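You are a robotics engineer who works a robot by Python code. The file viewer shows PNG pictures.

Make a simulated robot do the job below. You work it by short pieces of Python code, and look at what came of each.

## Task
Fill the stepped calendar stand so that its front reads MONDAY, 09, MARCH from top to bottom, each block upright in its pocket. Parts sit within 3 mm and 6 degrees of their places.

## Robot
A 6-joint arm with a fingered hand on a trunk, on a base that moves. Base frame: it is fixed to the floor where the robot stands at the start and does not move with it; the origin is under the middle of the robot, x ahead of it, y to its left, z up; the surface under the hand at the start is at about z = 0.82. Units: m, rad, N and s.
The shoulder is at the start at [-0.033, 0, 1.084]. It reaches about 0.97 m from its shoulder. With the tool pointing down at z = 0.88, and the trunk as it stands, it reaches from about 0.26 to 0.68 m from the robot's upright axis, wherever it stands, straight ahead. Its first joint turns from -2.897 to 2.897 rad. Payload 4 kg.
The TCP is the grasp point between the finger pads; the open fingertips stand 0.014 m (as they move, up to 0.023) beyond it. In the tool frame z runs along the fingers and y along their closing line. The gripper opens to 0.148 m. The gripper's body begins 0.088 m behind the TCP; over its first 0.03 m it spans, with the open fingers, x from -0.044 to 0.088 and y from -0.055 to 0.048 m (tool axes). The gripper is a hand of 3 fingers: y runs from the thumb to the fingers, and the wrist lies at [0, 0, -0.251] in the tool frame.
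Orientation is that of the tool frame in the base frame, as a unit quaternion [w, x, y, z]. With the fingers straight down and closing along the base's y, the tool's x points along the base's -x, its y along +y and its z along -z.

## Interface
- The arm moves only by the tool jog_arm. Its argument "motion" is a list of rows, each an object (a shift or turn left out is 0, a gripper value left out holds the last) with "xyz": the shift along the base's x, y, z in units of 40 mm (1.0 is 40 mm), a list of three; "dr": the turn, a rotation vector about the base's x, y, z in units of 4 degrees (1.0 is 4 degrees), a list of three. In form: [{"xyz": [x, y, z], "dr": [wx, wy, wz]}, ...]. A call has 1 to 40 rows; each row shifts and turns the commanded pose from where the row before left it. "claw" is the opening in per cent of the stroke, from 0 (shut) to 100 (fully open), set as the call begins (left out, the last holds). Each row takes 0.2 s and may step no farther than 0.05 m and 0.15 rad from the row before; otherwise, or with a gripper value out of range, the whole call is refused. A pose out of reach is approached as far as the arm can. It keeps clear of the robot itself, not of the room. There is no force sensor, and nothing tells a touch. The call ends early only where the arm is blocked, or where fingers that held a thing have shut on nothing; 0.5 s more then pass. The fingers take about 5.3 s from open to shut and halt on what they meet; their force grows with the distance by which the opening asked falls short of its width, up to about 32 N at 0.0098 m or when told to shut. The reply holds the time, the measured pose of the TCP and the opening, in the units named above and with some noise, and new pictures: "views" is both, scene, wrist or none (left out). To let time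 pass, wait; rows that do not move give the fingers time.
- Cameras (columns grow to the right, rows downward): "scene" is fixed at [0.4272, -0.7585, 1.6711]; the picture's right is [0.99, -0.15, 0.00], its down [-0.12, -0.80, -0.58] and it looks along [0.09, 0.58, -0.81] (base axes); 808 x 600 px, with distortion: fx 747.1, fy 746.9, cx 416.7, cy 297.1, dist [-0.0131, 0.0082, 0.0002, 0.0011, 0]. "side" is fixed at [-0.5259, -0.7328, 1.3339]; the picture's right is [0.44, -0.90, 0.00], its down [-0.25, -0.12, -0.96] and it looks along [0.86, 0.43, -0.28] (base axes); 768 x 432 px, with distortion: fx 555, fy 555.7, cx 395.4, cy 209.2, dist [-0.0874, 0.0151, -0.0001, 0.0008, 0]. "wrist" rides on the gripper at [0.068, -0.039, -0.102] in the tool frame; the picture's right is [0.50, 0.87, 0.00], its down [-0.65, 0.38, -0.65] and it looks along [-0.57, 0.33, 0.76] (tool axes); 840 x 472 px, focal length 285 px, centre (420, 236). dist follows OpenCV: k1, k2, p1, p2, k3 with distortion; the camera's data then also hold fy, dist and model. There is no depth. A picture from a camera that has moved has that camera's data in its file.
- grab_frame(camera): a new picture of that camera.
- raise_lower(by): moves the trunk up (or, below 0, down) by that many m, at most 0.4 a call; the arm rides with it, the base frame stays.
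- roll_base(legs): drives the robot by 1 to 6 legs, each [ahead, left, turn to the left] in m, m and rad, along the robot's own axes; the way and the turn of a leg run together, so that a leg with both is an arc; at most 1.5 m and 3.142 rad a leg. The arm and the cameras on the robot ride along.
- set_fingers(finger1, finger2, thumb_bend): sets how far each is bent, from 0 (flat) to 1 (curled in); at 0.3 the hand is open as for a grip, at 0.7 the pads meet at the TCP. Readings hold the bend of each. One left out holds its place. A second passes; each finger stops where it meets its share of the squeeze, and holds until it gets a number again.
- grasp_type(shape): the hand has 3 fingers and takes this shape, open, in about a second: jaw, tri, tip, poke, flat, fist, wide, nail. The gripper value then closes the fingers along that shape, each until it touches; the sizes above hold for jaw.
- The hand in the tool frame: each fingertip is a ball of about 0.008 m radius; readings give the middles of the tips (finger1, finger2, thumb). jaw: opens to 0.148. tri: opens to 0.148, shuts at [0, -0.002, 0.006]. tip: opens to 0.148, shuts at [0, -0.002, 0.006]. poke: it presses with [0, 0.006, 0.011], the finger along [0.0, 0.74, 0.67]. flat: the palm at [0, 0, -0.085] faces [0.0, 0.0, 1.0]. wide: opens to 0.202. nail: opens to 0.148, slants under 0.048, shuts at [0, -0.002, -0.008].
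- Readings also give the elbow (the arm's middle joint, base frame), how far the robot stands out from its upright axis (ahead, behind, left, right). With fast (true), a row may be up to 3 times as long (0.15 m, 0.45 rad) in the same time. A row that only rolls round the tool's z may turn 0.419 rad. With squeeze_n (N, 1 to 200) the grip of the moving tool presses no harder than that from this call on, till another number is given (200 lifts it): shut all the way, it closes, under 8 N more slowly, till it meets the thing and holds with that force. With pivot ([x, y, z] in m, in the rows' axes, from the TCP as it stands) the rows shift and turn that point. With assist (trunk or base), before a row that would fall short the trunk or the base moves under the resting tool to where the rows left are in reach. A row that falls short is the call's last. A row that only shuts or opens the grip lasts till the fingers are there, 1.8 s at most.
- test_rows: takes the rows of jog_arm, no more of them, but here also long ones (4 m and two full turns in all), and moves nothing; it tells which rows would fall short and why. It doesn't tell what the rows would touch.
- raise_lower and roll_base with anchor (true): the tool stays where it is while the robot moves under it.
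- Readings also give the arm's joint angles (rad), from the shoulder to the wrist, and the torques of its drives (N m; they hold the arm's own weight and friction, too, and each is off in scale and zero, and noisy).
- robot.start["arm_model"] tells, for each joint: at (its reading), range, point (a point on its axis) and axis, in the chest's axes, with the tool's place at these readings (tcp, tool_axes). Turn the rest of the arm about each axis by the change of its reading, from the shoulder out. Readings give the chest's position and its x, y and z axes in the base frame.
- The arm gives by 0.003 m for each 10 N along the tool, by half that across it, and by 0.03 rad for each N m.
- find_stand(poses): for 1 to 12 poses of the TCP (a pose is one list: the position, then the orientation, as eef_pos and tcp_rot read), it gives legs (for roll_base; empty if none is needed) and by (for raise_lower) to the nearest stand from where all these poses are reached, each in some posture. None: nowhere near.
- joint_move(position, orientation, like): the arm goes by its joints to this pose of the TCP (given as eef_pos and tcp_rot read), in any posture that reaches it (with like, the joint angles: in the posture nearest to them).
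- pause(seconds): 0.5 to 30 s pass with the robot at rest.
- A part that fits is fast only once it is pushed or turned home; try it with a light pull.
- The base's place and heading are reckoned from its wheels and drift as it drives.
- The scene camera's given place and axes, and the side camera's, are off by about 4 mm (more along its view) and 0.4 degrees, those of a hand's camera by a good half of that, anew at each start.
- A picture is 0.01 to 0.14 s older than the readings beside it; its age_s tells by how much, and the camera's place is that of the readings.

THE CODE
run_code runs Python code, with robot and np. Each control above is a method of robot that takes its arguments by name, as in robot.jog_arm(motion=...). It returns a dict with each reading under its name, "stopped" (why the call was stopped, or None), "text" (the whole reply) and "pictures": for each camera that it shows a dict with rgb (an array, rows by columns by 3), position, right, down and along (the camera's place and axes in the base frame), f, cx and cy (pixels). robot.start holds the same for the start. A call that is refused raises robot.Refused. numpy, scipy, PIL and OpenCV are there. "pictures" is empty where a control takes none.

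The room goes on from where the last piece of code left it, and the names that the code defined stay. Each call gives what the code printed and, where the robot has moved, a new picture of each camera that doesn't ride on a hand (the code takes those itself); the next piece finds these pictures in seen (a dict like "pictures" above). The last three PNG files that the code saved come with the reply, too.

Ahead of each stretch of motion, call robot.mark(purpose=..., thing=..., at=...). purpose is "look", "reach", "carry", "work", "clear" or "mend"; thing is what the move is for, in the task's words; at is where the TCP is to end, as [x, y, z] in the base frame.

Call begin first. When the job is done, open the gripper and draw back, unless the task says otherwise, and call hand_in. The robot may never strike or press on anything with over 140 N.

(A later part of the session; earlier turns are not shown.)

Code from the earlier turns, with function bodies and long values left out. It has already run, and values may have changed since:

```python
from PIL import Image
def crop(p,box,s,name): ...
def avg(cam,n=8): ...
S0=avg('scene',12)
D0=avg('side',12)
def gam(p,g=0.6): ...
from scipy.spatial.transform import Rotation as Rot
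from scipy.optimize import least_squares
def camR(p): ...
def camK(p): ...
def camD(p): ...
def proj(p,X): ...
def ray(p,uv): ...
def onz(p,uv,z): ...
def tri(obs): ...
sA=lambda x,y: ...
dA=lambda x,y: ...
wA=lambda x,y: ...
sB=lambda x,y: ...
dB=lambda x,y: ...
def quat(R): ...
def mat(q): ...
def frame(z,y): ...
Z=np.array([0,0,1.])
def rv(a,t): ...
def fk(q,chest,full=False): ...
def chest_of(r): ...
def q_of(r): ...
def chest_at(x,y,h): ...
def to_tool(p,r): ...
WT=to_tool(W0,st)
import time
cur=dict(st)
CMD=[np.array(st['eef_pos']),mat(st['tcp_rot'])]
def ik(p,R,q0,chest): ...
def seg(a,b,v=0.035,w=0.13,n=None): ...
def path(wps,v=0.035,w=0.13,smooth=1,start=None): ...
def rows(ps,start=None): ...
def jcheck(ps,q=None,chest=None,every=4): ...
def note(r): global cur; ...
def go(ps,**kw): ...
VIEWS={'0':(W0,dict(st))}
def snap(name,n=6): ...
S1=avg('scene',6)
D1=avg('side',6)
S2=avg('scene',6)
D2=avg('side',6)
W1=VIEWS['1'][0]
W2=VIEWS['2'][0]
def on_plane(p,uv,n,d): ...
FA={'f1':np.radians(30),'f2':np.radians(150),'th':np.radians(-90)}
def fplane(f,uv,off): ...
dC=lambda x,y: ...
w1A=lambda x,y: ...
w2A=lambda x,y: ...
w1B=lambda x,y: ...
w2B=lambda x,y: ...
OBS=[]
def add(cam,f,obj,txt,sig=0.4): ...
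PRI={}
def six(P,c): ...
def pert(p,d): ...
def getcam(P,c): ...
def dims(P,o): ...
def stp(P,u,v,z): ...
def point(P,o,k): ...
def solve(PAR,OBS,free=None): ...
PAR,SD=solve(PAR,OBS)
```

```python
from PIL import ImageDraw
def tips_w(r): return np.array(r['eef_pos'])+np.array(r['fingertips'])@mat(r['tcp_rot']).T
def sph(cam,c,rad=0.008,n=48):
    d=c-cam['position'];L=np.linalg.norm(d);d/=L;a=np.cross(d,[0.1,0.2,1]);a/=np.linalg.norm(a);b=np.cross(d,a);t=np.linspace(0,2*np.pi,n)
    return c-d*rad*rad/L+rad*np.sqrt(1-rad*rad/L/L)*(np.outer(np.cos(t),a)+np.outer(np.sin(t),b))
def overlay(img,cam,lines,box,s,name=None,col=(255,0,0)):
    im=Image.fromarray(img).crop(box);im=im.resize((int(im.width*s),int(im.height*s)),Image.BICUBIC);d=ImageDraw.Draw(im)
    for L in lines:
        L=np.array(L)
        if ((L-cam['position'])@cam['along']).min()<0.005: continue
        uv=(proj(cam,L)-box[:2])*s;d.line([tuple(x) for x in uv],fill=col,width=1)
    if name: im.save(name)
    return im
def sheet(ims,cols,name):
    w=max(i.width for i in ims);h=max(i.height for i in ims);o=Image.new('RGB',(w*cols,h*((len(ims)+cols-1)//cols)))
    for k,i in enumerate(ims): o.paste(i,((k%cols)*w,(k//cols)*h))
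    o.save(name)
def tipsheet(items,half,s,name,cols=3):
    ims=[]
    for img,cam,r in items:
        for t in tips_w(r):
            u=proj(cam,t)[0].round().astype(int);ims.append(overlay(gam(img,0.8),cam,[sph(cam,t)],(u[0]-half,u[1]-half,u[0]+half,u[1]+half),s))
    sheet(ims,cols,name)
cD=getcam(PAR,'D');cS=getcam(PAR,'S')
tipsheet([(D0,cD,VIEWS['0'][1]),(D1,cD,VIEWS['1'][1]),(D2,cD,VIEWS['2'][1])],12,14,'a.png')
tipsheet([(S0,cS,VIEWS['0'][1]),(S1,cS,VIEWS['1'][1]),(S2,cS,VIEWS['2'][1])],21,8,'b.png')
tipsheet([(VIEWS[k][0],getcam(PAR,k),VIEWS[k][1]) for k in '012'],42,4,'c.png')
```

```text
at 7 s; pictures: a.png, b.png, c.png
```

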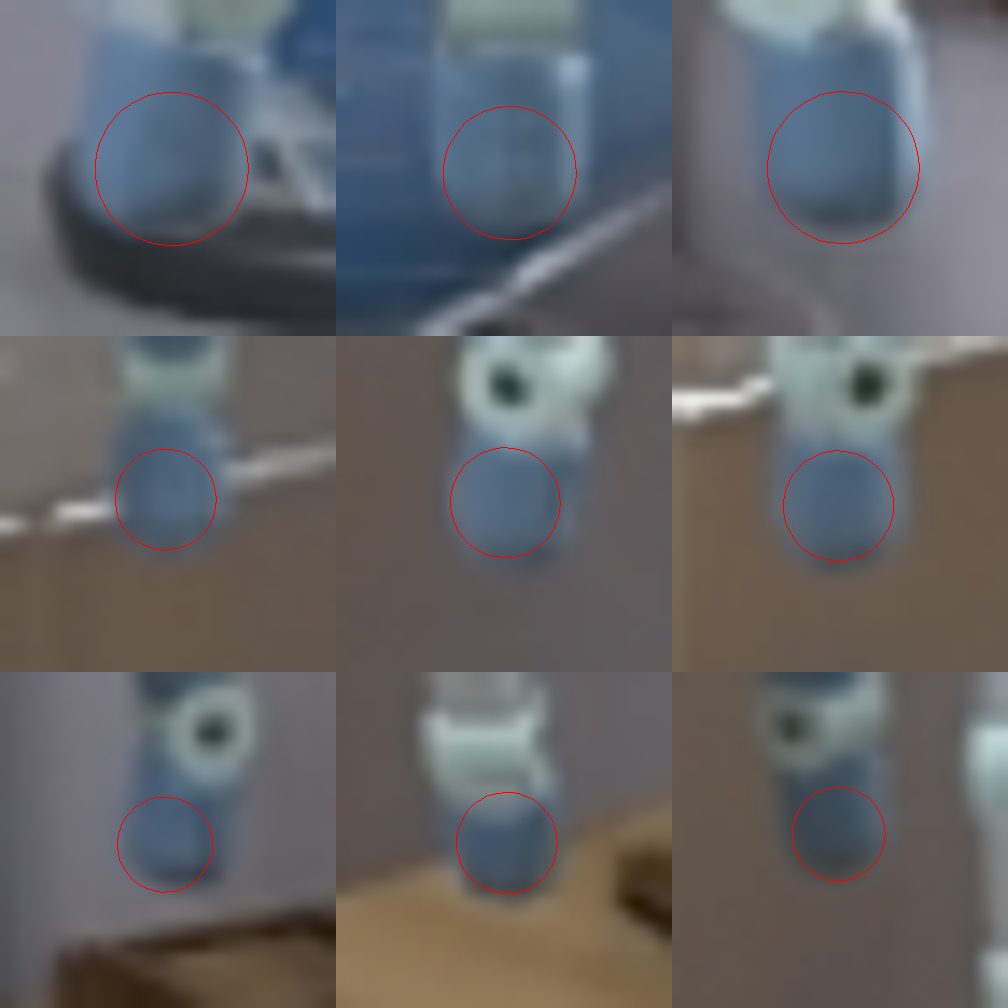

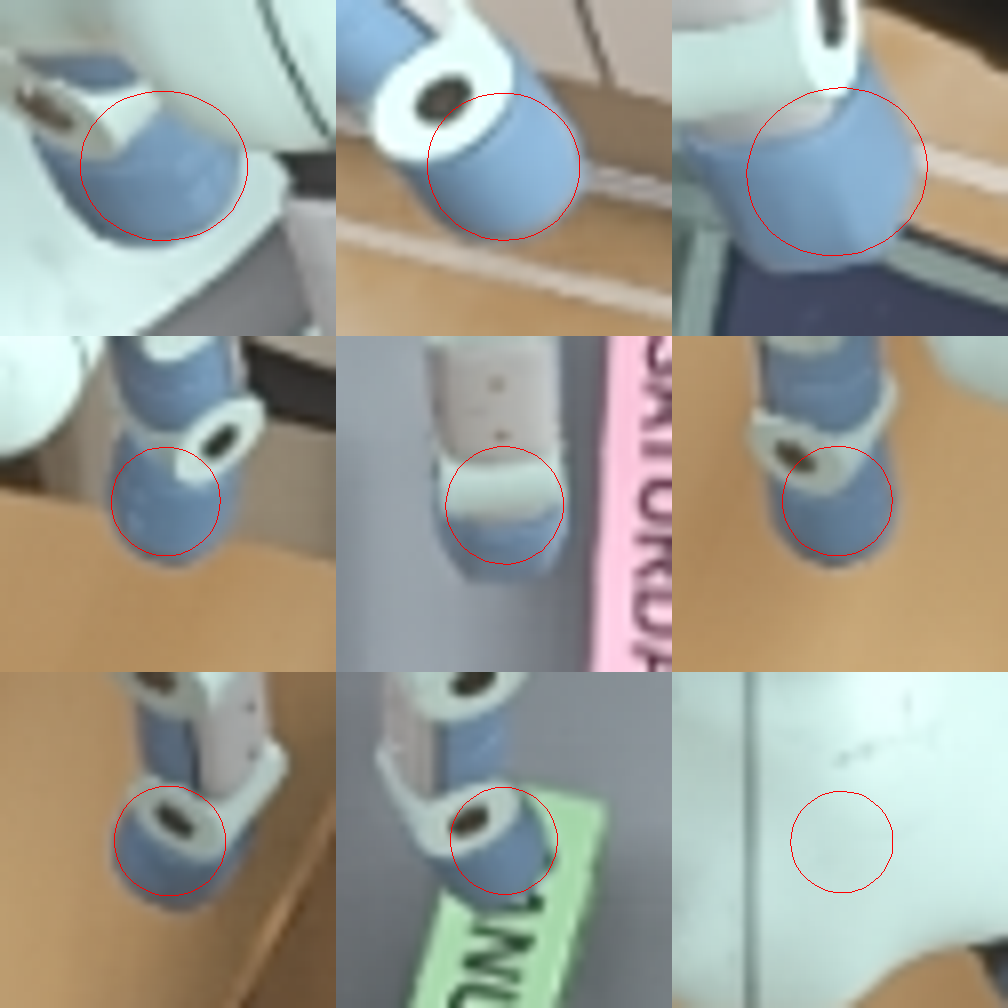

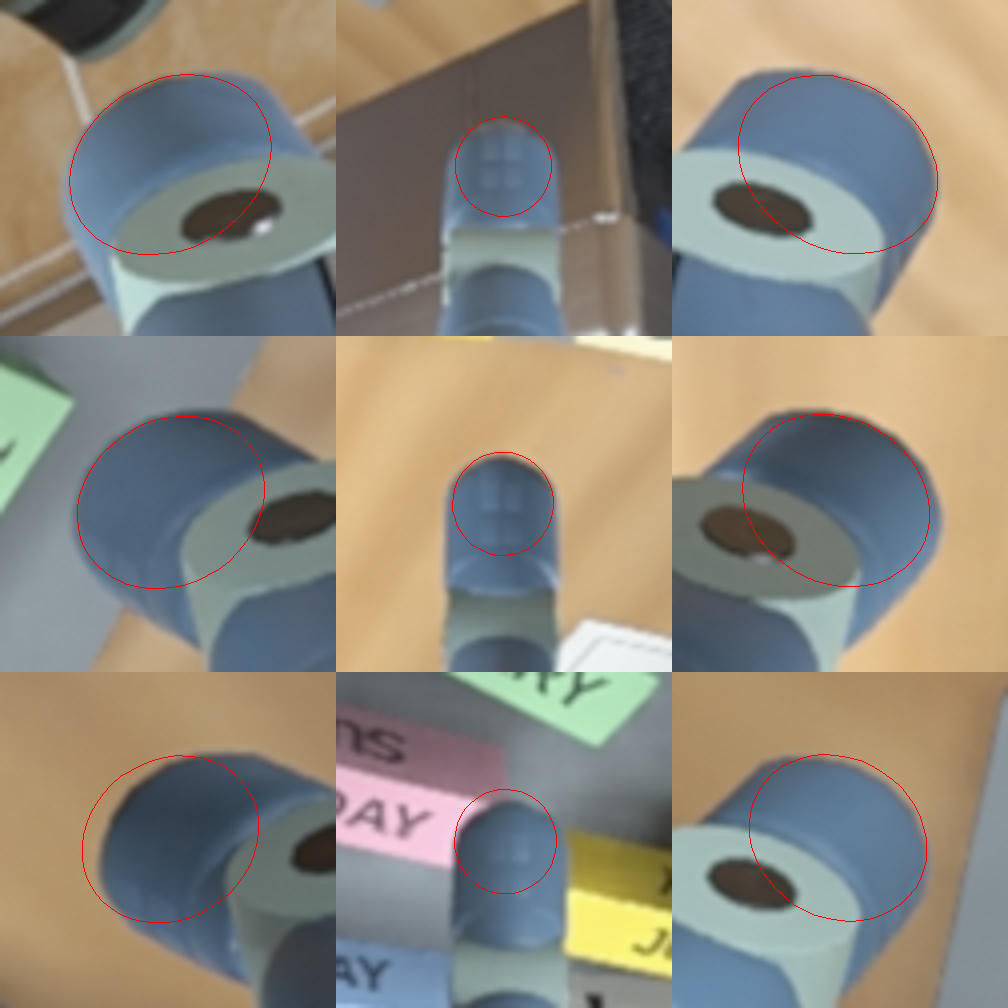

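```python
RB=0.0083
def tf(f): return np.array([np.cos(FA[f]),np.sin(FA[f]),0])
def ori(f,psi,th):
    psi,th=np.radians(psi),np.radians(th);d=np.array([np.cos(psi),np.sin(psi),0]);z=-Z*np.cos(th)+d*np.sin(th);t=d*np.cos(th)+Z*np.sin(th)
    return np.c_[t,np.cross(z,t),z]@np.c_[tf(f),np.cross(Z,tf(f)),Z].T
def pinch_c(f,L): return -0.5*(L/2+RB)/np.cos(np.pi/6)*tf(f)+[0,0,0.006]
def at(c,X,R): return (np.array(X,float)-R@c,R)
def bend(r): return 0.3+(0.0823-r)/0.185
def sweep(f,c,keys,v=0.035,w=0.13):
    # keys: (X,psi,theta); returns dense poses, linear in all three
    out=[]
    for a,b in zip(keys[:-1],keys[1:]):
        n=max(1,int(np.ceil(max(np.linalg.norm(np.array(b[0])-a[0])/(b[3] if len(b)>3 else v),np.radians(np.hypot(b[1]-a[1],b[2]-a[2]))/w))))
        for k in range(1,n+1):
            s=k/n;out.append(at(c,np.array(a[0])*(1-s)+np.array(b[0])*s,ori(f,a[1]*(1-s)+b[1]*s,a[2]*(1-s)+b[2]*s)))
    return out
for n,uv in [('green stamp',(577,405)),('pad',(650,392)),('pad c',(612,388)),('paper',(573,325)),('paper',(612,304)),('paper',(660,322)),('paper',(621,346))]: print(n,onz(cD,uv,0.826))
P=PAR;sa=np.degrees(P['st_a'])
ch=chest_at(0.09,-0.17,0)
q,_=ik(CMD[0],CMD[1],q_of(cur),ch);print(q)
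def B(o,h): return np.array([P[o+'_x'],P[o+'_y'],P['zm']+h])
up=lambda X,h:np.array(X)+Z*h
cm=pinch_c('f1',P['Lm']);cd=pinch_c('f1',P['Ld']);cc=pinch_c('th',P['cs'])
for Xr,ps in [([0.60,-0.53,0.836],10),([0.58,-0.53,0.836],25)]:
    print('roll place',Xr,ps)
    M=stp(P,P['u1'],0,P['h1']+0.013)
    Q=jcheck(sweep('f1',cm,[(B('green',0.06),-30,-10),(B('green',0.012),-23.5,-15)]),q,ch)
    Q=jcheck(sweep('f1',cm,[(B('green',0.012),-23.5,-15),(B('green',0.08),-23.5,-15),(up(Xr,0.05),ps,75),(Xr,ps,75)]),Q[-1],ch)
    Q=jcheck(sweep('f1',cm,[(Xr,ps,75),(Xr,ps,-5)]),Q[-1],ch)
    Q=jcheck(sweep('f1',cm,[(Xr,ps,-5),(up(Xr,0.08),ps,-5),(up(M,0.06),sa+180,-5),(M,sa+180,-5)]),Q[-1],ch)
    print('cream')
    a=at(cm,up(M,0.06),ori('f1',sa+180,-5));b=at(cc,B('cream',0.027),ori('th',-107.7,-25))
    Q=jcheck(seg(a,b),Q[-1],ch)
    C=stp(P,P['u2'],-0.023,P['h2']+0.027);c=at(cc,C,ori('th',sa,65))
    Q=jcheck(path([(up(b[0],0.08),b[1]),(up(c[0],0.05),c[1]),c],start=b),Q[-1],ch)
    print('white')
    cw=np.array([0,-0.02,0.006]);d=at(cw,B('white',0.033),ori('th',-88.9,8));e=at(cw,stp(P,P['u2'],0.023,P['h2']+0.033),ori('th',sa,8))
    Q=jcheck(seg(c,d),Q[-1],ch);Q=jcheck(seg(d,e),Q[-1],ch)
    print('blue')
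    Q=jcheck(sweep('f1',cd,[(up(e[0],0.06),sa-120+360,0),(B('blue',0.012),-5,-15)]),Q[-1],ch)
    Q=jcheck(sweep('f1',cd,[(B('blue',0.012),-5,-15),(B('blue',0.08),-5,-15),(up(Xr,0.05),ps,75),(Xr,ps,75)]),Q[-1],ch)
    Q=jcheck(sweep('f1',cd,[(Xr,ps,75),(Xr,ps,-15)]),Q[-1],ch)
    Dy=stp(P,P['u3'],0,P['h3']+0.013)
    Q=jcheck(sweep('f1',cd,[(Xr,ps,-15),(up(Xr,0.1),ps,-15),(up(Dy,0.05),sa,75),(Dy,sa,75)]),Q[-1],ch)
```

```text
green stamp [ 0.2265 -0.6673  0.826 ]
pad [ 0.3086 -0.767   0.826 ]
pad c [ 0.2952 -0.7107  0.826 ]
paper [ 0.4851 -0.6184  0.826 ]
paper [ 0.6158 -0.6778  0.826 ]
paper [ 0.571  -0.7739  0.826 ]
paper [ 0.4399 -0.7114  0.826 ]
[ 0.178   0.4475  1.6851 -0.0093  0.7127  1.7004]
roll place [0.6, -0.53, 0.836] 10
n 2 err 0.0000 margins [2.59 1.31 1.11 2.76 0.91 1.81] maxstep [0.01 0.07 0.05 0.01 0.02 0.05] end [0.26 0.75 1.4  0.09 1.1  1.14]
n 17 err 0.0000 margins [1.96 1.12 0.58 0.87 0.76 1.32] maxstep [0.07 0.1  0.09 0.57 0.17 0.64] end [ 0.89  0.94  1.72  1.99  1.25 -1.69]
n 11 err 0.0000 margins [1.99 1.03 0.79 0.94 0.79 1.39] maxstep [0.04 0.1  0.19 0.29 0.19 0.3 ] end [0.54 1.03 0.82 0.03 1.22 0.33]
n 23 err 0.0000 margins [2.31 1.07 0.73 2.81 0.65 1.45] maxstep [0.03 0.04 0.05 0.01 0.06 0.12] end [ 0.14  0.77  1.28 -0.03  0.86 -1.54]
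cream
n 7 err 0.0000 margins [2.19 1.42 0.85 2.22 1.06 0.61] maxstep [0.08 0.03 0.1  0.11 0.05 0.14] end [ 0.67  0.63  1.71  0.64  0.95 -2.39]
n 22 err 0.0000 margins [2.18 1.35 0.75 0.58 0.96 0.62] maxstep [0.06 0.05 0.01 0.35 0.09 0.28] end [ 0.06  0.71  1.77 -2.28  0.75 -0.41]
white
n 11 err 0.0000 margins [2.49 1.41 0.27 0.7  1.3  1.22] maxstep [0.07 0.06 0.06 0.27 0.06 0.24] end [ 0.37  0.26  2.29 -0.19  0.39 -1.78]
n 11 err 0.0000 margins [2.53 1.17 0.36 2.69 0.94 0.41] maxstep [0.03 0.1  0.22 0.01 0.11 0.08] end [ 0.15  0.89  0.9  -0.05  1.07 -2.6 ]
blue
n 28 err 0.0000 margins [2.65 1.3  0.63 2.65 0.76 0.44] maxstep [0.03 0.05 0.12 0.04 0.07 0.16] end [0.21 0.5  1.93 0.   0.81 0.92]
n 17 err 0.0000 margins [1.97 1.13 0.47 0.87 0.76 1.32] maxstep [0.07 0.1  0.1  0.4  0.14 0.45] end [ 0.88  0.93  1.72  1.99  1.25 -1.68]
n 13 err 0.0039 margins [1.99 0.72 0.18 0.93 0.36 1.4 ] maxstep [0.04 0.23 0.45 0.28 0.31 0.29] end [ 0.49  1.34  0.21 -0.08  1.65  0.38]
n 19 err 0.0084 margins [ 2.35 -0.02 -1.26  2.13  0.14  1.29] maxstep [0.06 0.17 0.39 0.2  0.13 0.16] end [ 0.06  2.08 -1.16 -0.73  0.96  1.72]
roll place [0.58, -0.53, 0.836] 25
n 2 err 0.0000 margins [2.59 1.31 1.11 2.76 0.91 1.81] maxstep [0.01 0.07 0.05 0.01 0.02 0.05] end [0.26 0.75 1.4  0.09 1.1  1.14]
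n 18 err 0.0000 margins [1.9  1.04 0.61 1.17 0.64 1.44] maxstep [0.07 0.11 0.13 0.43 0.16 0.52] end [ 0.95  1.02  1.52  1.67  1.37 -1.56]
n 11 err 0.0000 margins [1.93 1.11 1.   1.26 0.76 1.5 ] maxstep [0.05 0.06 0.11 0.21 0.12 0.21] end [0.54 0.92 1.04 0.01 1.09 0.07]
n 21 err 0.0000 margins [2.31 1.17 0.96 2.82 0.78 1.45] maxstep [0.03 0.04 0.04 0.01 0.06 0.11] end [ 0.14  0.77  1.28 -0.03  0.86 -1.54]
cream
n 7 err 0.0000 margins [2.19 1.42 0.85 2.22 1.06 0.61] maxstep [0.08 0.03 0.1  0.11 0.05 0.14] end [ 0.67  0.63  1.71  0.64  0.95 -2.39]
n 22 err 0.0000 margins [2.18 1.35 0.75 0.58 0.96 0.62] maxstep [0.06 0.05 0.01 0.35 0.09 0.28] end [ 0.06  0.71  1.77 -2.28  0.75 -0.41]
white
n 11 err 0.0000 margins [2.49 1.41 0.27 0.7  1.3  1.22] maxstep [0.07 0.06 0.06 0.27 0.06 0.24] end [ 0.37  0.26  2.29 -0.19  0.39 -1.78]
n 11 err 0.0000 margins [2.53 1.17 0.36 2.69 0.94 0.41] maxstep [0.03 0.1  0.22 0.01 0.11 0.08] end [ 0.15  0.89  0.9  -0.05  1.07 -2.6 ]
blue
n 28 err 0.0000 margins [2.65 1.3  0.63 2.65 0.76 0.44] maxstep [0.03 0.05 0.12 0.04 0.07 0.16] end [0.21 0.5  1.93 0.   0.81 0.92]
n 17 err 0.0000 margins [1.9  1.06 0.47 1.2  0.64 1.45] maxstep [0.08 0.12 0.15 0.35 0.15 0.43] end [ 0.95  1.    1.53  1.67  1.37 -1.56]
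n 13 err 0.0000 margins [1.93 1.01 0.77 1.26 0.7  1.51] maxstep [0.04 0.08 0.15 0.2  0.14 0.2 ] end [ 0.48  1.05  0.8  -0.14  1.3   0.18]
n 20 err 0.0000 margins [2.35 1.05 0.71 1.96 0.53 2.13] maxstep [0.07 0.06 0.11 0.47 0.19 0.55] end [ 0.06  0.77  1.58  0.84 -0.82  0.59]
at 7 s; pictures: none, as the robot has not moved
```

```python
gp=at(cm,B('green',0.012),ori('f1',-23.5,-10))
robot.mark(purpose='reach',thing='MARCH block (green bar)',at=[float(x) for x in gp[0]])
r=robot.roll_base(legs=[[0.09,-0.17,0.0]],anchor=True)
note(r);print(r['text'])
w=snap('3');S3=avg('scene',6);D3=avg('side',6)
crop(w,(0,0,840,472),1.5,'a.png')
```

```text
t 11.2 stop None pos [0.6091, -0.2717, 0.9199] dp [-0.0009  0.0033 -0.0001] dr [-0.21  0.16  0.27] w 0.113 bend [0.39, 0.39, 0.4] 
  tips [[0.0566, 0.0327, 0.006], [-0.0567, 0.0323, 0.0056], [0.0003, -0.0656, 0.006]] q [0.175, 0.45, 0.0, 1.681, -0.016, 0.716, 1.703] chest [0.0257, -0.1698, 1.0893]
clock: 11.2
eef_pos: [0.6091, -0.2717, 0.9199]
tcp_rot: [0.021, 0.987, -0.145, 0.066]
width: 0.113
shape: jaw
bend: [0.39, 0.39, 0.4]
fingertips: [[0.0566, 0.0327, 0.006], [-0.0567, 0.0323, 0.0056], [0.0003, -0.0656, 0.006]]
joint angles: [0.175, 0.45, 0.0, 1.681, -0.016, 0.716, 1.703]
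joint torques: [0.3, -18.08, 0.41, -6.71, 0.0, -0.14, 0.05]
elbow: [0.2989, -0.2043, 1.3691]
trunk travel left (down, up): [-0.236, 0.081]
robot x, y, heading: [0.0862, -0.1727, -0.003]
stands out: [0.611, 0.298, 0.362, 0.26]
chest position: [0.0257, -0.1698, 1.0893]
chest axes: [[0.9866, -0.0003, -0.1629], [0.0002, 1.0, -0.0002], [0.1629, 0.0002, 0.9866]]
at 11 s; pictures: scene, side, a.png
```

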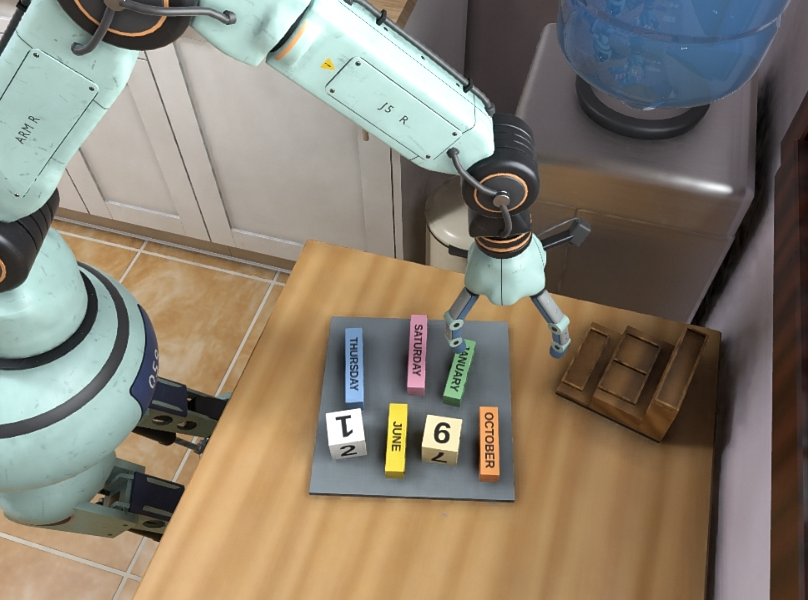

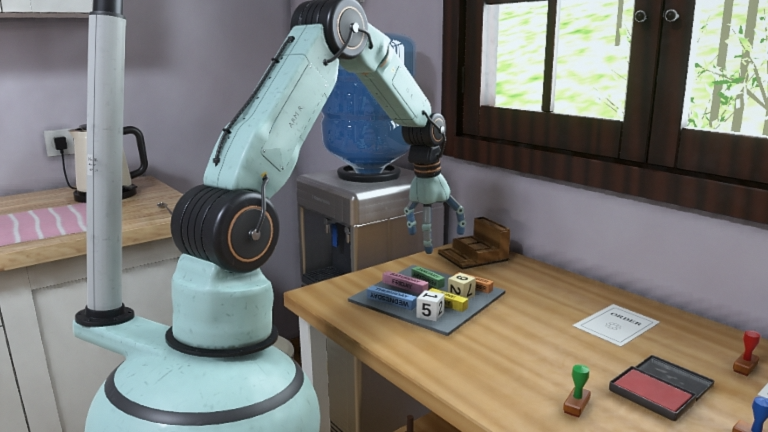

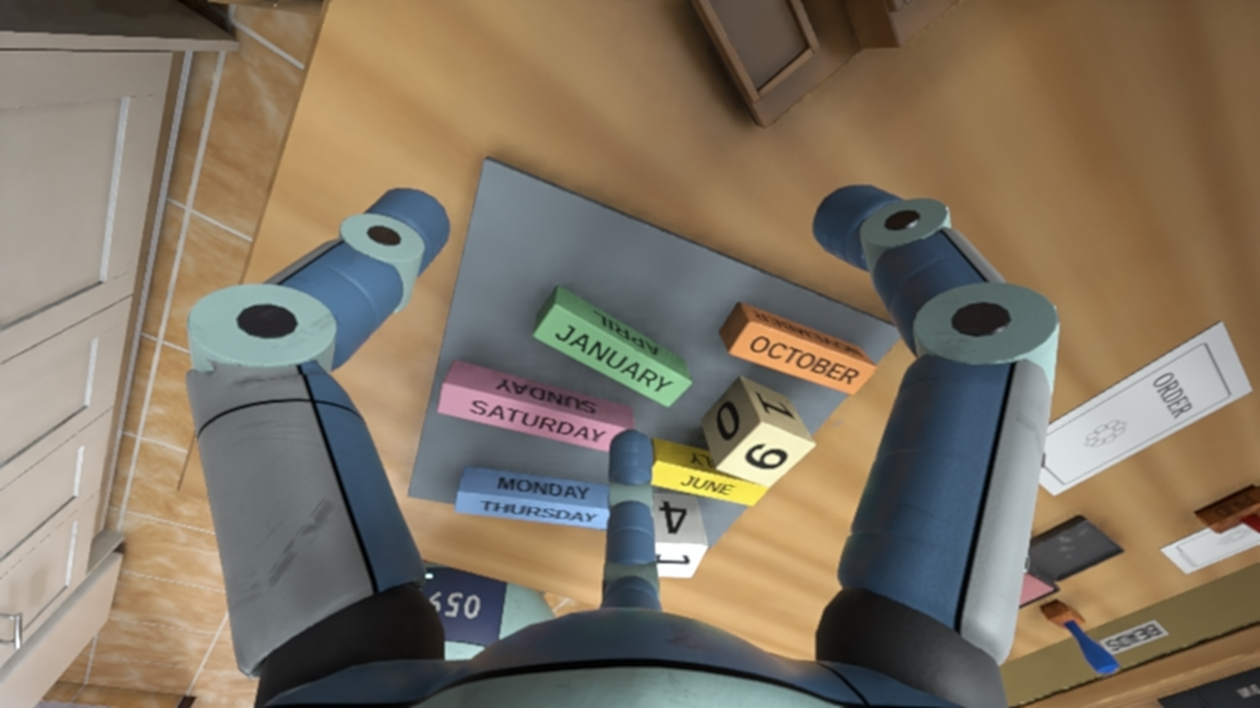

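```python
from scipy.ndimage import map_coordinates
print({k:to_tool(w,cur)[k] for k in ['position','along']})
FIX={'0':(S0,D0),'1':(S1,D1),'2':(S2,D2),'3':(S3,D3)}
BL=['blue','pink','green','white','yellow','cream','orange']
INST={o:(o,'zm') for o in BL}          # instance -> (kind, support or 'tool' or 'free')
SC={k:list(BL) for k in '0123'}        # instances present at each view
BASE={}
for i in range(4): PAR[f'od{i}']=0.;PRI[f'od{i}']=[0.005,0.005,0.001,0.01][i]
def newview(k,sp=0.0005,sr=0.0015):
    for i in range(6): PAR[f'c{k}{i}']=0.;PRI[f'c{k}{i}']=sp if i<3 else sr
newview('3')
WTR=camR(WT);WTP=WT['position'].copy()
def nomcam(P,k):
    p=VIEWS[k][0]
    if k in '012' and len(k)==1:
        Rz=rv(Z,P['od3']);c=np.array([0.5,-0.3,0]);p=dict(p);p['position']=Rz@(p['position']-c)+c+[P['od0'],P['od1'],P['od2']]
        for a in ['right','down','along']:p[a]=Rz@p[a]
    return pert(p,six(P,k))
def toolpose(P,k):
    c=nomcam(P,k);R=camR(c).T@WTR;return c['position']-R@WTP,R
def getcam(P,c):
    if c[0]=='S':return pert(S0,six(P,'S'))
    if c[0]=='D':return pert(D0,six(P,'D'))
    return pert(nomcam(P,c),six(P,'H'))
def vkey(c): return c[1:] if c[0] in 'SD' else c
def getimg(c): return FIX[c[1:]]['SD'.index(c[0])] if c[0] in 'SD' else VIEWS[c][0]
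def ipose(P,n,k):
    kind,sup=INST[n];h=np.array(dims(P,kind))/2
    if sup in('tool','free'):
        c0,R0_=BASE[n];d=six(P,n);c,R=c0+d[:3],Rot.from_rotvec(d[3:]).as_matrix()@R0_
        if sup=='tool': p,Rt=toolpose(P,k);c,R=p+Rt@c,Rt@R
        return c,R,h
    return np.array([P[n+'_x'],P[n+'_y'],P[sup]+h[2]]),rv(Z,P[n+'_a']),h
CORN=np.array([[x,y,z] for x in(-1,1) for y in(-1,1) for z in(-1,1)],float)
EDG=np.array([(i,j) for i in range(8) for j in range(i+1,8) if np.abs(CORN[i]-CORN[j]).sum()==2])
def bedges(b): return (b[0]+(CORN*b[2])@b[1].T)[EDG]
def stbox(P,u0,u1,v0,v1,z0,z1): return stp(P,(u0+u1)/2,(v0+v1)/2,(z0+z1)/2),rv(Z,P['st_a']),np.abs([u1-u0,v1-v0,z1-z0])/2
def stboxes(P):
    W=P['W']/2;t=P['t'];o=[stbox(P,0,P['d3'],-W,W,P['h0'],P['h1']),stbox(P,P['d1'],P['d3'],-W,W,P['h1'],P['h2']),stbox(P,P['d2'],P['d3'],-W,W,P['h2'],P['h3'])]
    for n in '123':
        a,b=P['u'+n]-P['a'+n]/2,P['u'+n]+P['a'+n]/2;l=P['l'+n]/2;z=P['h'+n];z1=z+P['hr'];z2=z+P.get('hs',P['hr'])
        o+=[stbox(P,a,a+t,-l,l,z,z1),stbox(P,b-t,b,-l,l,z,z1),stbox(P,a,b,-l,-l+t,z,z2),stbox(P,a,b,l-t,l,z,z2)]
        if n=='2':o.append(stbox(P,a,b,-t/2,t/2,z,z2))
    return o
def stedges(P):
    W=P['W']/2;t=P['t'];E=[];d=[0,P['d1'],P['d2'],P['d3']];h=[P['h%d'%i] for i in range(4)]
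    E+=[[(0,-W,h[0]),(0,W,h[0])]]
    for s in(-W,W):
        E+=[[(0,s,h[0]),(d[3],s,h[0])],[(d[3],s,h[0]),(d[3],s,h[3])]]
        for i in range(3):E+=[[(d[i],s,h[i+1]),(d[i+1],s,h[i+1])],[(d[i],s,h[i]),(d[i],s,h[i+1])]]
    for i in(1,2):E+=[[(d[i],-W,h[i]),(d[i],W,h[i])]]
    for i,n in enumerate('123'):
        a,b=P['u'+n]-P['a'+n]/2,P['u'+n]+P['a'+n]/2;l=P['l'+n]/2;z=P['h'+n];z1=z+P['hr'];z2=z+P.get('hs',P['hr'])
        E+=[[(a,-l,z1),(a,l,z1)],[(b,-l,z1),(b,l,z1)]]+[[(u,-l+t,y),(u,l-t,y)] for u in(a+t,b-t) for y in(z,z1)]
        for s in(-1,1):
            E+=[[(d[i],s*l,z),(d[i],s*W,z)]]+[[(a+t,s*v,y),(b-t,s*v,y)] for v in([l,l-t]+([t/2] if n=='2' else [])) for y in(z,z2)]
    return np.array(E)@rv(Z,P['st_a']).T+[P['st_x'],P['st_y'],0]
def matbox(P): return np.array([P['mat_x'],P['mat_y'],(P['zm']+P['h0'])/2]),rv(Z,P['mat_a']),np.array([P['mw'],P['mh'],P['zm']-P['h0']])/2
def oedges(P,n,k): return stedges(P) if n=='st' else bedges(matbox(P) if n=='mat' else ipose(P,n,k))
FB=np.array([0.036,-0.090]);FL=(0.0485,0.0313,0.0275)
def slant(f,r): return np.radians(np.interp(r,*SL[f=='th']))
SL={False:([-0.01,0.008,0.035,0.0655,0.071,0.0823],[-55,-45,-28,-6.6,1,16.6]),True:([-0.01,0.008,0.035,0.0655,0.071,0.0823],[-50,-35,-12,5,7,16.6])}
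def fchain(f,tip):
    e=tf(f);r,z=tip@e,tip[2];s=slant(f,r);dip=np.array([r-FL[2]*np.sin(s),z-FL[2]*np.cos(s)]);d=dip-FB;L=min(np.linalg.norm(d),FL[0]+FL[1]-1e-5)
    a=np.arctan2(d[0],d[1])+np.arccos((FL[0]**2+L*L-FL[1]**2)/(2*FL[0]*L));pip=FB+FL[0]*np.array([np.sin(a),np.cos(a)])
    return np.array([e*x[0]+Z*x[1] for x in(FB,pip,dip,(r,z))])
def handsph(tips):
    S=[]
    for f,t in zip(['f1','f2','th'],np.array(tips)):
        c=fchain(f,t)
        for i,(r0,r1) in enumerate([(0.012,0.0105),(0.0105,0.009),(0.009,RB)]):
            for s in np.linspace(0,1,9):S.append([*(c[i]*(1-s)+c[i+1]*s),r0*(1-s)+r1*s])
    for a in np.linspace(0,2*np.pi,24,endpoint=False):
        for z,r in[(-0.095,0.038),(-0.115,0.036),(-0.135,0.027)]:S.append([r*np.cos(a),r*np.sin(a),z,0.01])
    for f in FA:S.append([*(tf(f)*0.040+Z*-0.102),0.015])
    S+=[[0,0,-0.115,0.03],[0,0,-0.16,0.035],[0,0,-0.195,0.045],[0,0,-0.251,0.056]]
    return np.array(S)
def visible(cam,X,boxes,sp):
    o=cam['position'];D=X-o;L=np.linalg.norm(D,axis=1);D=D/L[:,None];ok=np.ones(len(X),bool)
    for c,R,h in boxes:
        oo=(o-c)@R;dd=D@R;dd[np.abs(dd)<1e-9]=1e-9;hh=np.maximum(h-1e-4,1e-5);t1=(-hh-oo)/dd;t2=(hh-oo)/dd;a=np.minimum(t1,t2).max(1);b=np.maximum(t1,t2).min(1);ok&=~((a<b)&(a<L-3e-4)&(b>0))
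    if sp is not None:
        C=sp[:,:3]-o;t=D@C.T;d2=(C*C).sum(1)-t*t;ok&=~((d2<(sp[:,3]+0.0035)**2)&(t<L[:,None]+0.002)&(t>0)).any(1)
    return ok
def measure(P,c,objs=None,rng=2.5,minc=3.0,step=2.5):
    k=vkey(c);cam=getcam(P,c);img=getimg(c);G=255*(img['rgbf']/255);H,Wd=G.shape[:2]
    boxes=[ipose(P,n,k) for n in SC[k]]+stboxes(P)+[matbox(P)];p,R=toolpose(P,k);sp=handsph(VIEWS[k][1]['fingertips']);sp[:,:3]=p+sp[:,:3]@R.T
    cand=[]
    for n in SC[k]+['st','mat']:
        for ei,(a,b) in enumerate(oedges(P,n,k)):
            if min((a-cam['position'])@cam['along'],(b-cam['position'])@cam['along'])<0.01:continue
            l=np.linalg.norm(np.diff(proj(cam,[a,b]),axis=0))
            if l<6:continue
            s=np.linspace(2.5/l,1-2.5/l,int(min(40,max(2,(l-5)/step))));X=a+np.outer(s,b-a);uv=proj(cam,X);T=proj(cam,X+(b-a)*1e-3)-uv;T/=np.linalg.norm(T,axis=1)[:,None]
            ok=visible(cam,X,boxes,sp)&(uv[:,0]>5)&(uv[:,0]<Wd-5)&(uv[:,1]>5)&(uv[:,1]<H-5)
            if ok.any():cand.append((n,ei,s[ok],uv[ok],T[ok],l/len(s)))
    AU=np.vstack([x[3] for x in cand]);ATn=np.vstack([x[4] for x in cand]);AI=np.concatenate([[i]*len(x[2]) for i,x in enumerate(cand)]);AS=np.concatenate([[x[5]]*len(x[2]) for x in cand]);out=[]
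    o=np.arange(-rng-1.5,rng+1.51,0.25)
    for i,(n,ei,s,uv,T,_) in enumerate(cand):
        if objs and n not in objs:continue
        N=np.c_[-T[:,1],T[:,0]];dd=AU[None]-uv[:,None];dn=(dd*N[:,None]).sum(2);near=(np.abs((dd*T[:,None]).sum(2))<AS*0.6+0.5)&(AI!=i)
        clear=np.where(near,np.abs(dn),99).min(1)
        pts=uv[:,None,None]+N[:,None,None]*o[None,:,None,None]+T[:,None,None]*np.array([-1.2,-0.4,0.4,1.2])[None,None,:,None]-0.5
        pr=np.stack([map_coordinates(G[...,ch],[pts[...,1],pts[...,0]],order=1,mode='nearest').mean(2) for ch in range(3)],-1)
        g=np.linalg.norm(pr[:,4:]-pr[:,:-4],axis=2);oo=o[2:-2];keep=[];off=[]
        for j in range(len(s)):
            if clear[j]<2.6:continue
            m=np.where(np.abs(oo)<=min(rng,clear[j]/2),g[j],0).argmax()
            if g[j,m]<minc or g[j,m]<g[j,m-1] or g[j,m]<g[j,m+1]:continue
            sl=slice(max(0,m-4),m+5);ww=np.maximum(g[j,sl]-0.7*g[j,m],0);keep.append(j);off.append((ww*oo[sl]).sum()/ww.sum())
        if len(keep)>=2:out.append((c,n,ei,s[keep],uv[keep]+N[keep]*np.array(off)[:,None],N[keep]))
    return out
def efit(P,M,keys,verbose=True):
    G={}
    for m in M:G.setdefault(m[0],{}).setdefault(m[1],[]).append(m)
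    for c in G:
        for n,L in G[c].items():
            G[c][n]=(np.concatenate([[m[2]]*len(m[3]) for m in L]),np.concatenate([m[3] for m in L]),np.vstack([m[4] for m in L]),np.vstack([m[5] for m in L]),np.concatenate([[1/np.sqrt(0.2**2+len(m[3])*0.15**2)]*len(m[3]) for m in L]))
    def res(Q):
        r=[]
        for c in G:
            cam=getcam(Q,c)
            for n,(ei,s,uv,N,wt) in G[c].items():
                E=oedges(Q,n,vkey(c))[ei];r.append(((proj(cam,E[:,0]+(E[:,1]-E[:,0])*s[:,None])-uv)*N).sum(1))
        return np.concatenate(r)
    wt=np.concatenate([v[4] for c in G for v in G[c].values()]);P=dict(P);pw=np.array([1/PRI.get(k,1.0) for k in keys]);p0=np.array([0 if k in PRI else P[k] for k in keys])
    r=res(P);J=np.stack([(res({**P,k:P[k]+1e-5})-r)/1e-5 for k in keys],1)
    for it in range(8):
        r=res(P);ww=wt/np.sqrt(1+(r/0.45)**2);A=(J*ww[:,None]).T@(J*ww[:,None])+np.diag(pw**2);x=np.array([P[k] for k in keys])
        P.update(zip(keys,x-np.linalg.solve(A,J.T@(ww*ww*r)+pw**2*(x-p0))))
    r=res(P)
    if verbose:
        i=0;s=''
        for c in G:
            n=sum(len(v[1]) for v in G[c].values());s+=f'{c}:{n}/{np.median(np.abs(r[i:i+n])):.2f} ';i+=n
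        print(s)
    return P,dict(zip(keys,np.sqrt(np.diag(np.linalg.inv(A)))))
def show(P,c,box,s,name=None,g=0.7,M=None):
    k=vkey(c);cam=getcam(P,c);boxes=[ipose(P,n,k) for n in SC[k]]+stboxes(P)+[matbox(P)];L=[]
    for n in SC[k]+['st','mat']:
        for a,b in oedges(P,n,k):
            X=a+np.outer(np.linspace(0,1,25),b-a);ok=visible(cam,(X[1:]+X[:-1])/2,boxes,None);L+=[X[i:i+2] for i in range(0,24) if ok[i] and (i%2==0 or i==23)]
    return overlay(gam(getimg(c),g),cam,L,box,s,name)
def pr(keys): print('; '.join(f'{k} {PAR[k]:.4f}({SD[k]*1e4:.0f})' for k in keys))
PAR['hs']=PAR['hr']
t0=time.time()
PAR,SD=efit(PAR,measure(PAR,'3',BL+['mat'],rng=5),[f'c3{i}' for i in range(6)]);pr(SD)
for it in range(2):
    M=sum([measure(PAR,c) for c in ['0','1','2','3','S0','D0']],[])
    PAR,SD=efit(PAR,M,list(PAR))
pr(PAR);print(time.time()-t0)
show(PAR,'3',(260,0,660,400),4,'a.png');show(PAR,'1',(640,60,840,300),6,'b.png',0.5);show(PAR,'S0',(545,310,735,450),7,'c.png',0.6)
```

```text
{'position': array([ 0.0683, -0.0378, -0.1019]), 'along': array([-0.5663,  0.3276,  0.7563])}
3:626/0.30 
c30 -0.0006(2); c31 0.0004(2); c32 -0.0001(1); c33 0.0016(8); c34 -0.0012(8); c35 -0.0001(5)
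0:365/0.24 1:1014/0.21 2:765/0.26 3:778/0.25 S0:572/0.17 D0:179/0.19 
0:355/0.24 1:952/0.20 2:783/0.25 3:788/0.23 S0:465/0.18 D0:204/0.25 
zm 0.8272(22); bw 0.0216(1); Ld 0.1096(3); Lm 0.0876(2); cs 0.0417(1); mw 0.2394(6); mh 0.2491(6); blue_x 0.4180(6); blue_y -0.2602(7); blue_a -0.0887(33); pink_x 0.5008(6); pink_y -0.2517(7); pink_a -0.1894(30); green_x 0.5500(7); green_y -0.2859(7); green_a -0.4179(30); white_x 0.3993(6); white_y -0.3555(7); white_a 0.0175(48); yellow_x 0.4586(6); yellow_y -0.3677(7); yellow_a -0.1881(44); cream_x 0.5106(7); cream_y -0.3806(7); cream_a -0.3083(35); orange_x 0.5665(7); orange_y -0.3885(7); orange_a -0.1892(28); mat_x 0.4893(6); mat_y -0.3122(7); mat_a -0.1910(26); st_x 0.7051(9); st_y -0.2802(9); st_a -0.6731(25); W 0.1199(3); d1 0.0439(1); d2 0.1076(4); d3 0.1374(4); h0 0.8208(22); h1 0.8317(22); h2 0.8559(21); h3 0.9003(21); hr 0.0047(2); t 0.0028(1); u1 0.0144(1); a1 0.0294(1); l1 0.0963(3); u2 0.0691(3); a2 0.0498(3); l2 0.0968(3); u3 0.1225(4472); a3 0.0292(8944); l3 0.1163(10000); cS0 0.0001(18); cS1 -0.0012(19); cS2 0.0065(23); cS3 0.0029(15); cS4 -0.0050(20); cS5 0.0010(21); cD0 0.0006(29); cD1 -0.0012(25); cD2 -0.0022(33); cD3 -0.0020(14); cD4 0.0030(24); cD5 -0.0009(16); cH0 0.0007(6); cH1 -0.0015(14); cH2 -0.0027(16); cH3 -0.0016(9); cH4 -0.0042(15); cH5 0.0040(20); c00 -0.0000(4); c01 -0.0000(4); c02 -0.0002(4); c03 -0.0010(9); c04 -0.0001(9); c05 0.0001(9); c10 0.0001(4); c11 -0.0004(3); c12 0.0006(3); c13 -0.0003(9); c14 0.0005(9); c15 0.0012(8); c20 -0.0001(4); c21 0.0003(4); c22 -0.0005(3); c23 0.0002(9); c24 -0.0003(9); c25 -0.0007(8); od0 0.0005(6); od1 -0.0008(7); od2 -0.0001(5); od3 0.0004(16); c30 0.0000(5); c31 0.0000(5); c32 -0.0000(5); c33 0.0015(9); c34 -0.0007(11); c35 -0.0003(13); hs 0.0039(2)
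3.445349931716919
at 11 s; pictures: a.png, b.png, c.png
```

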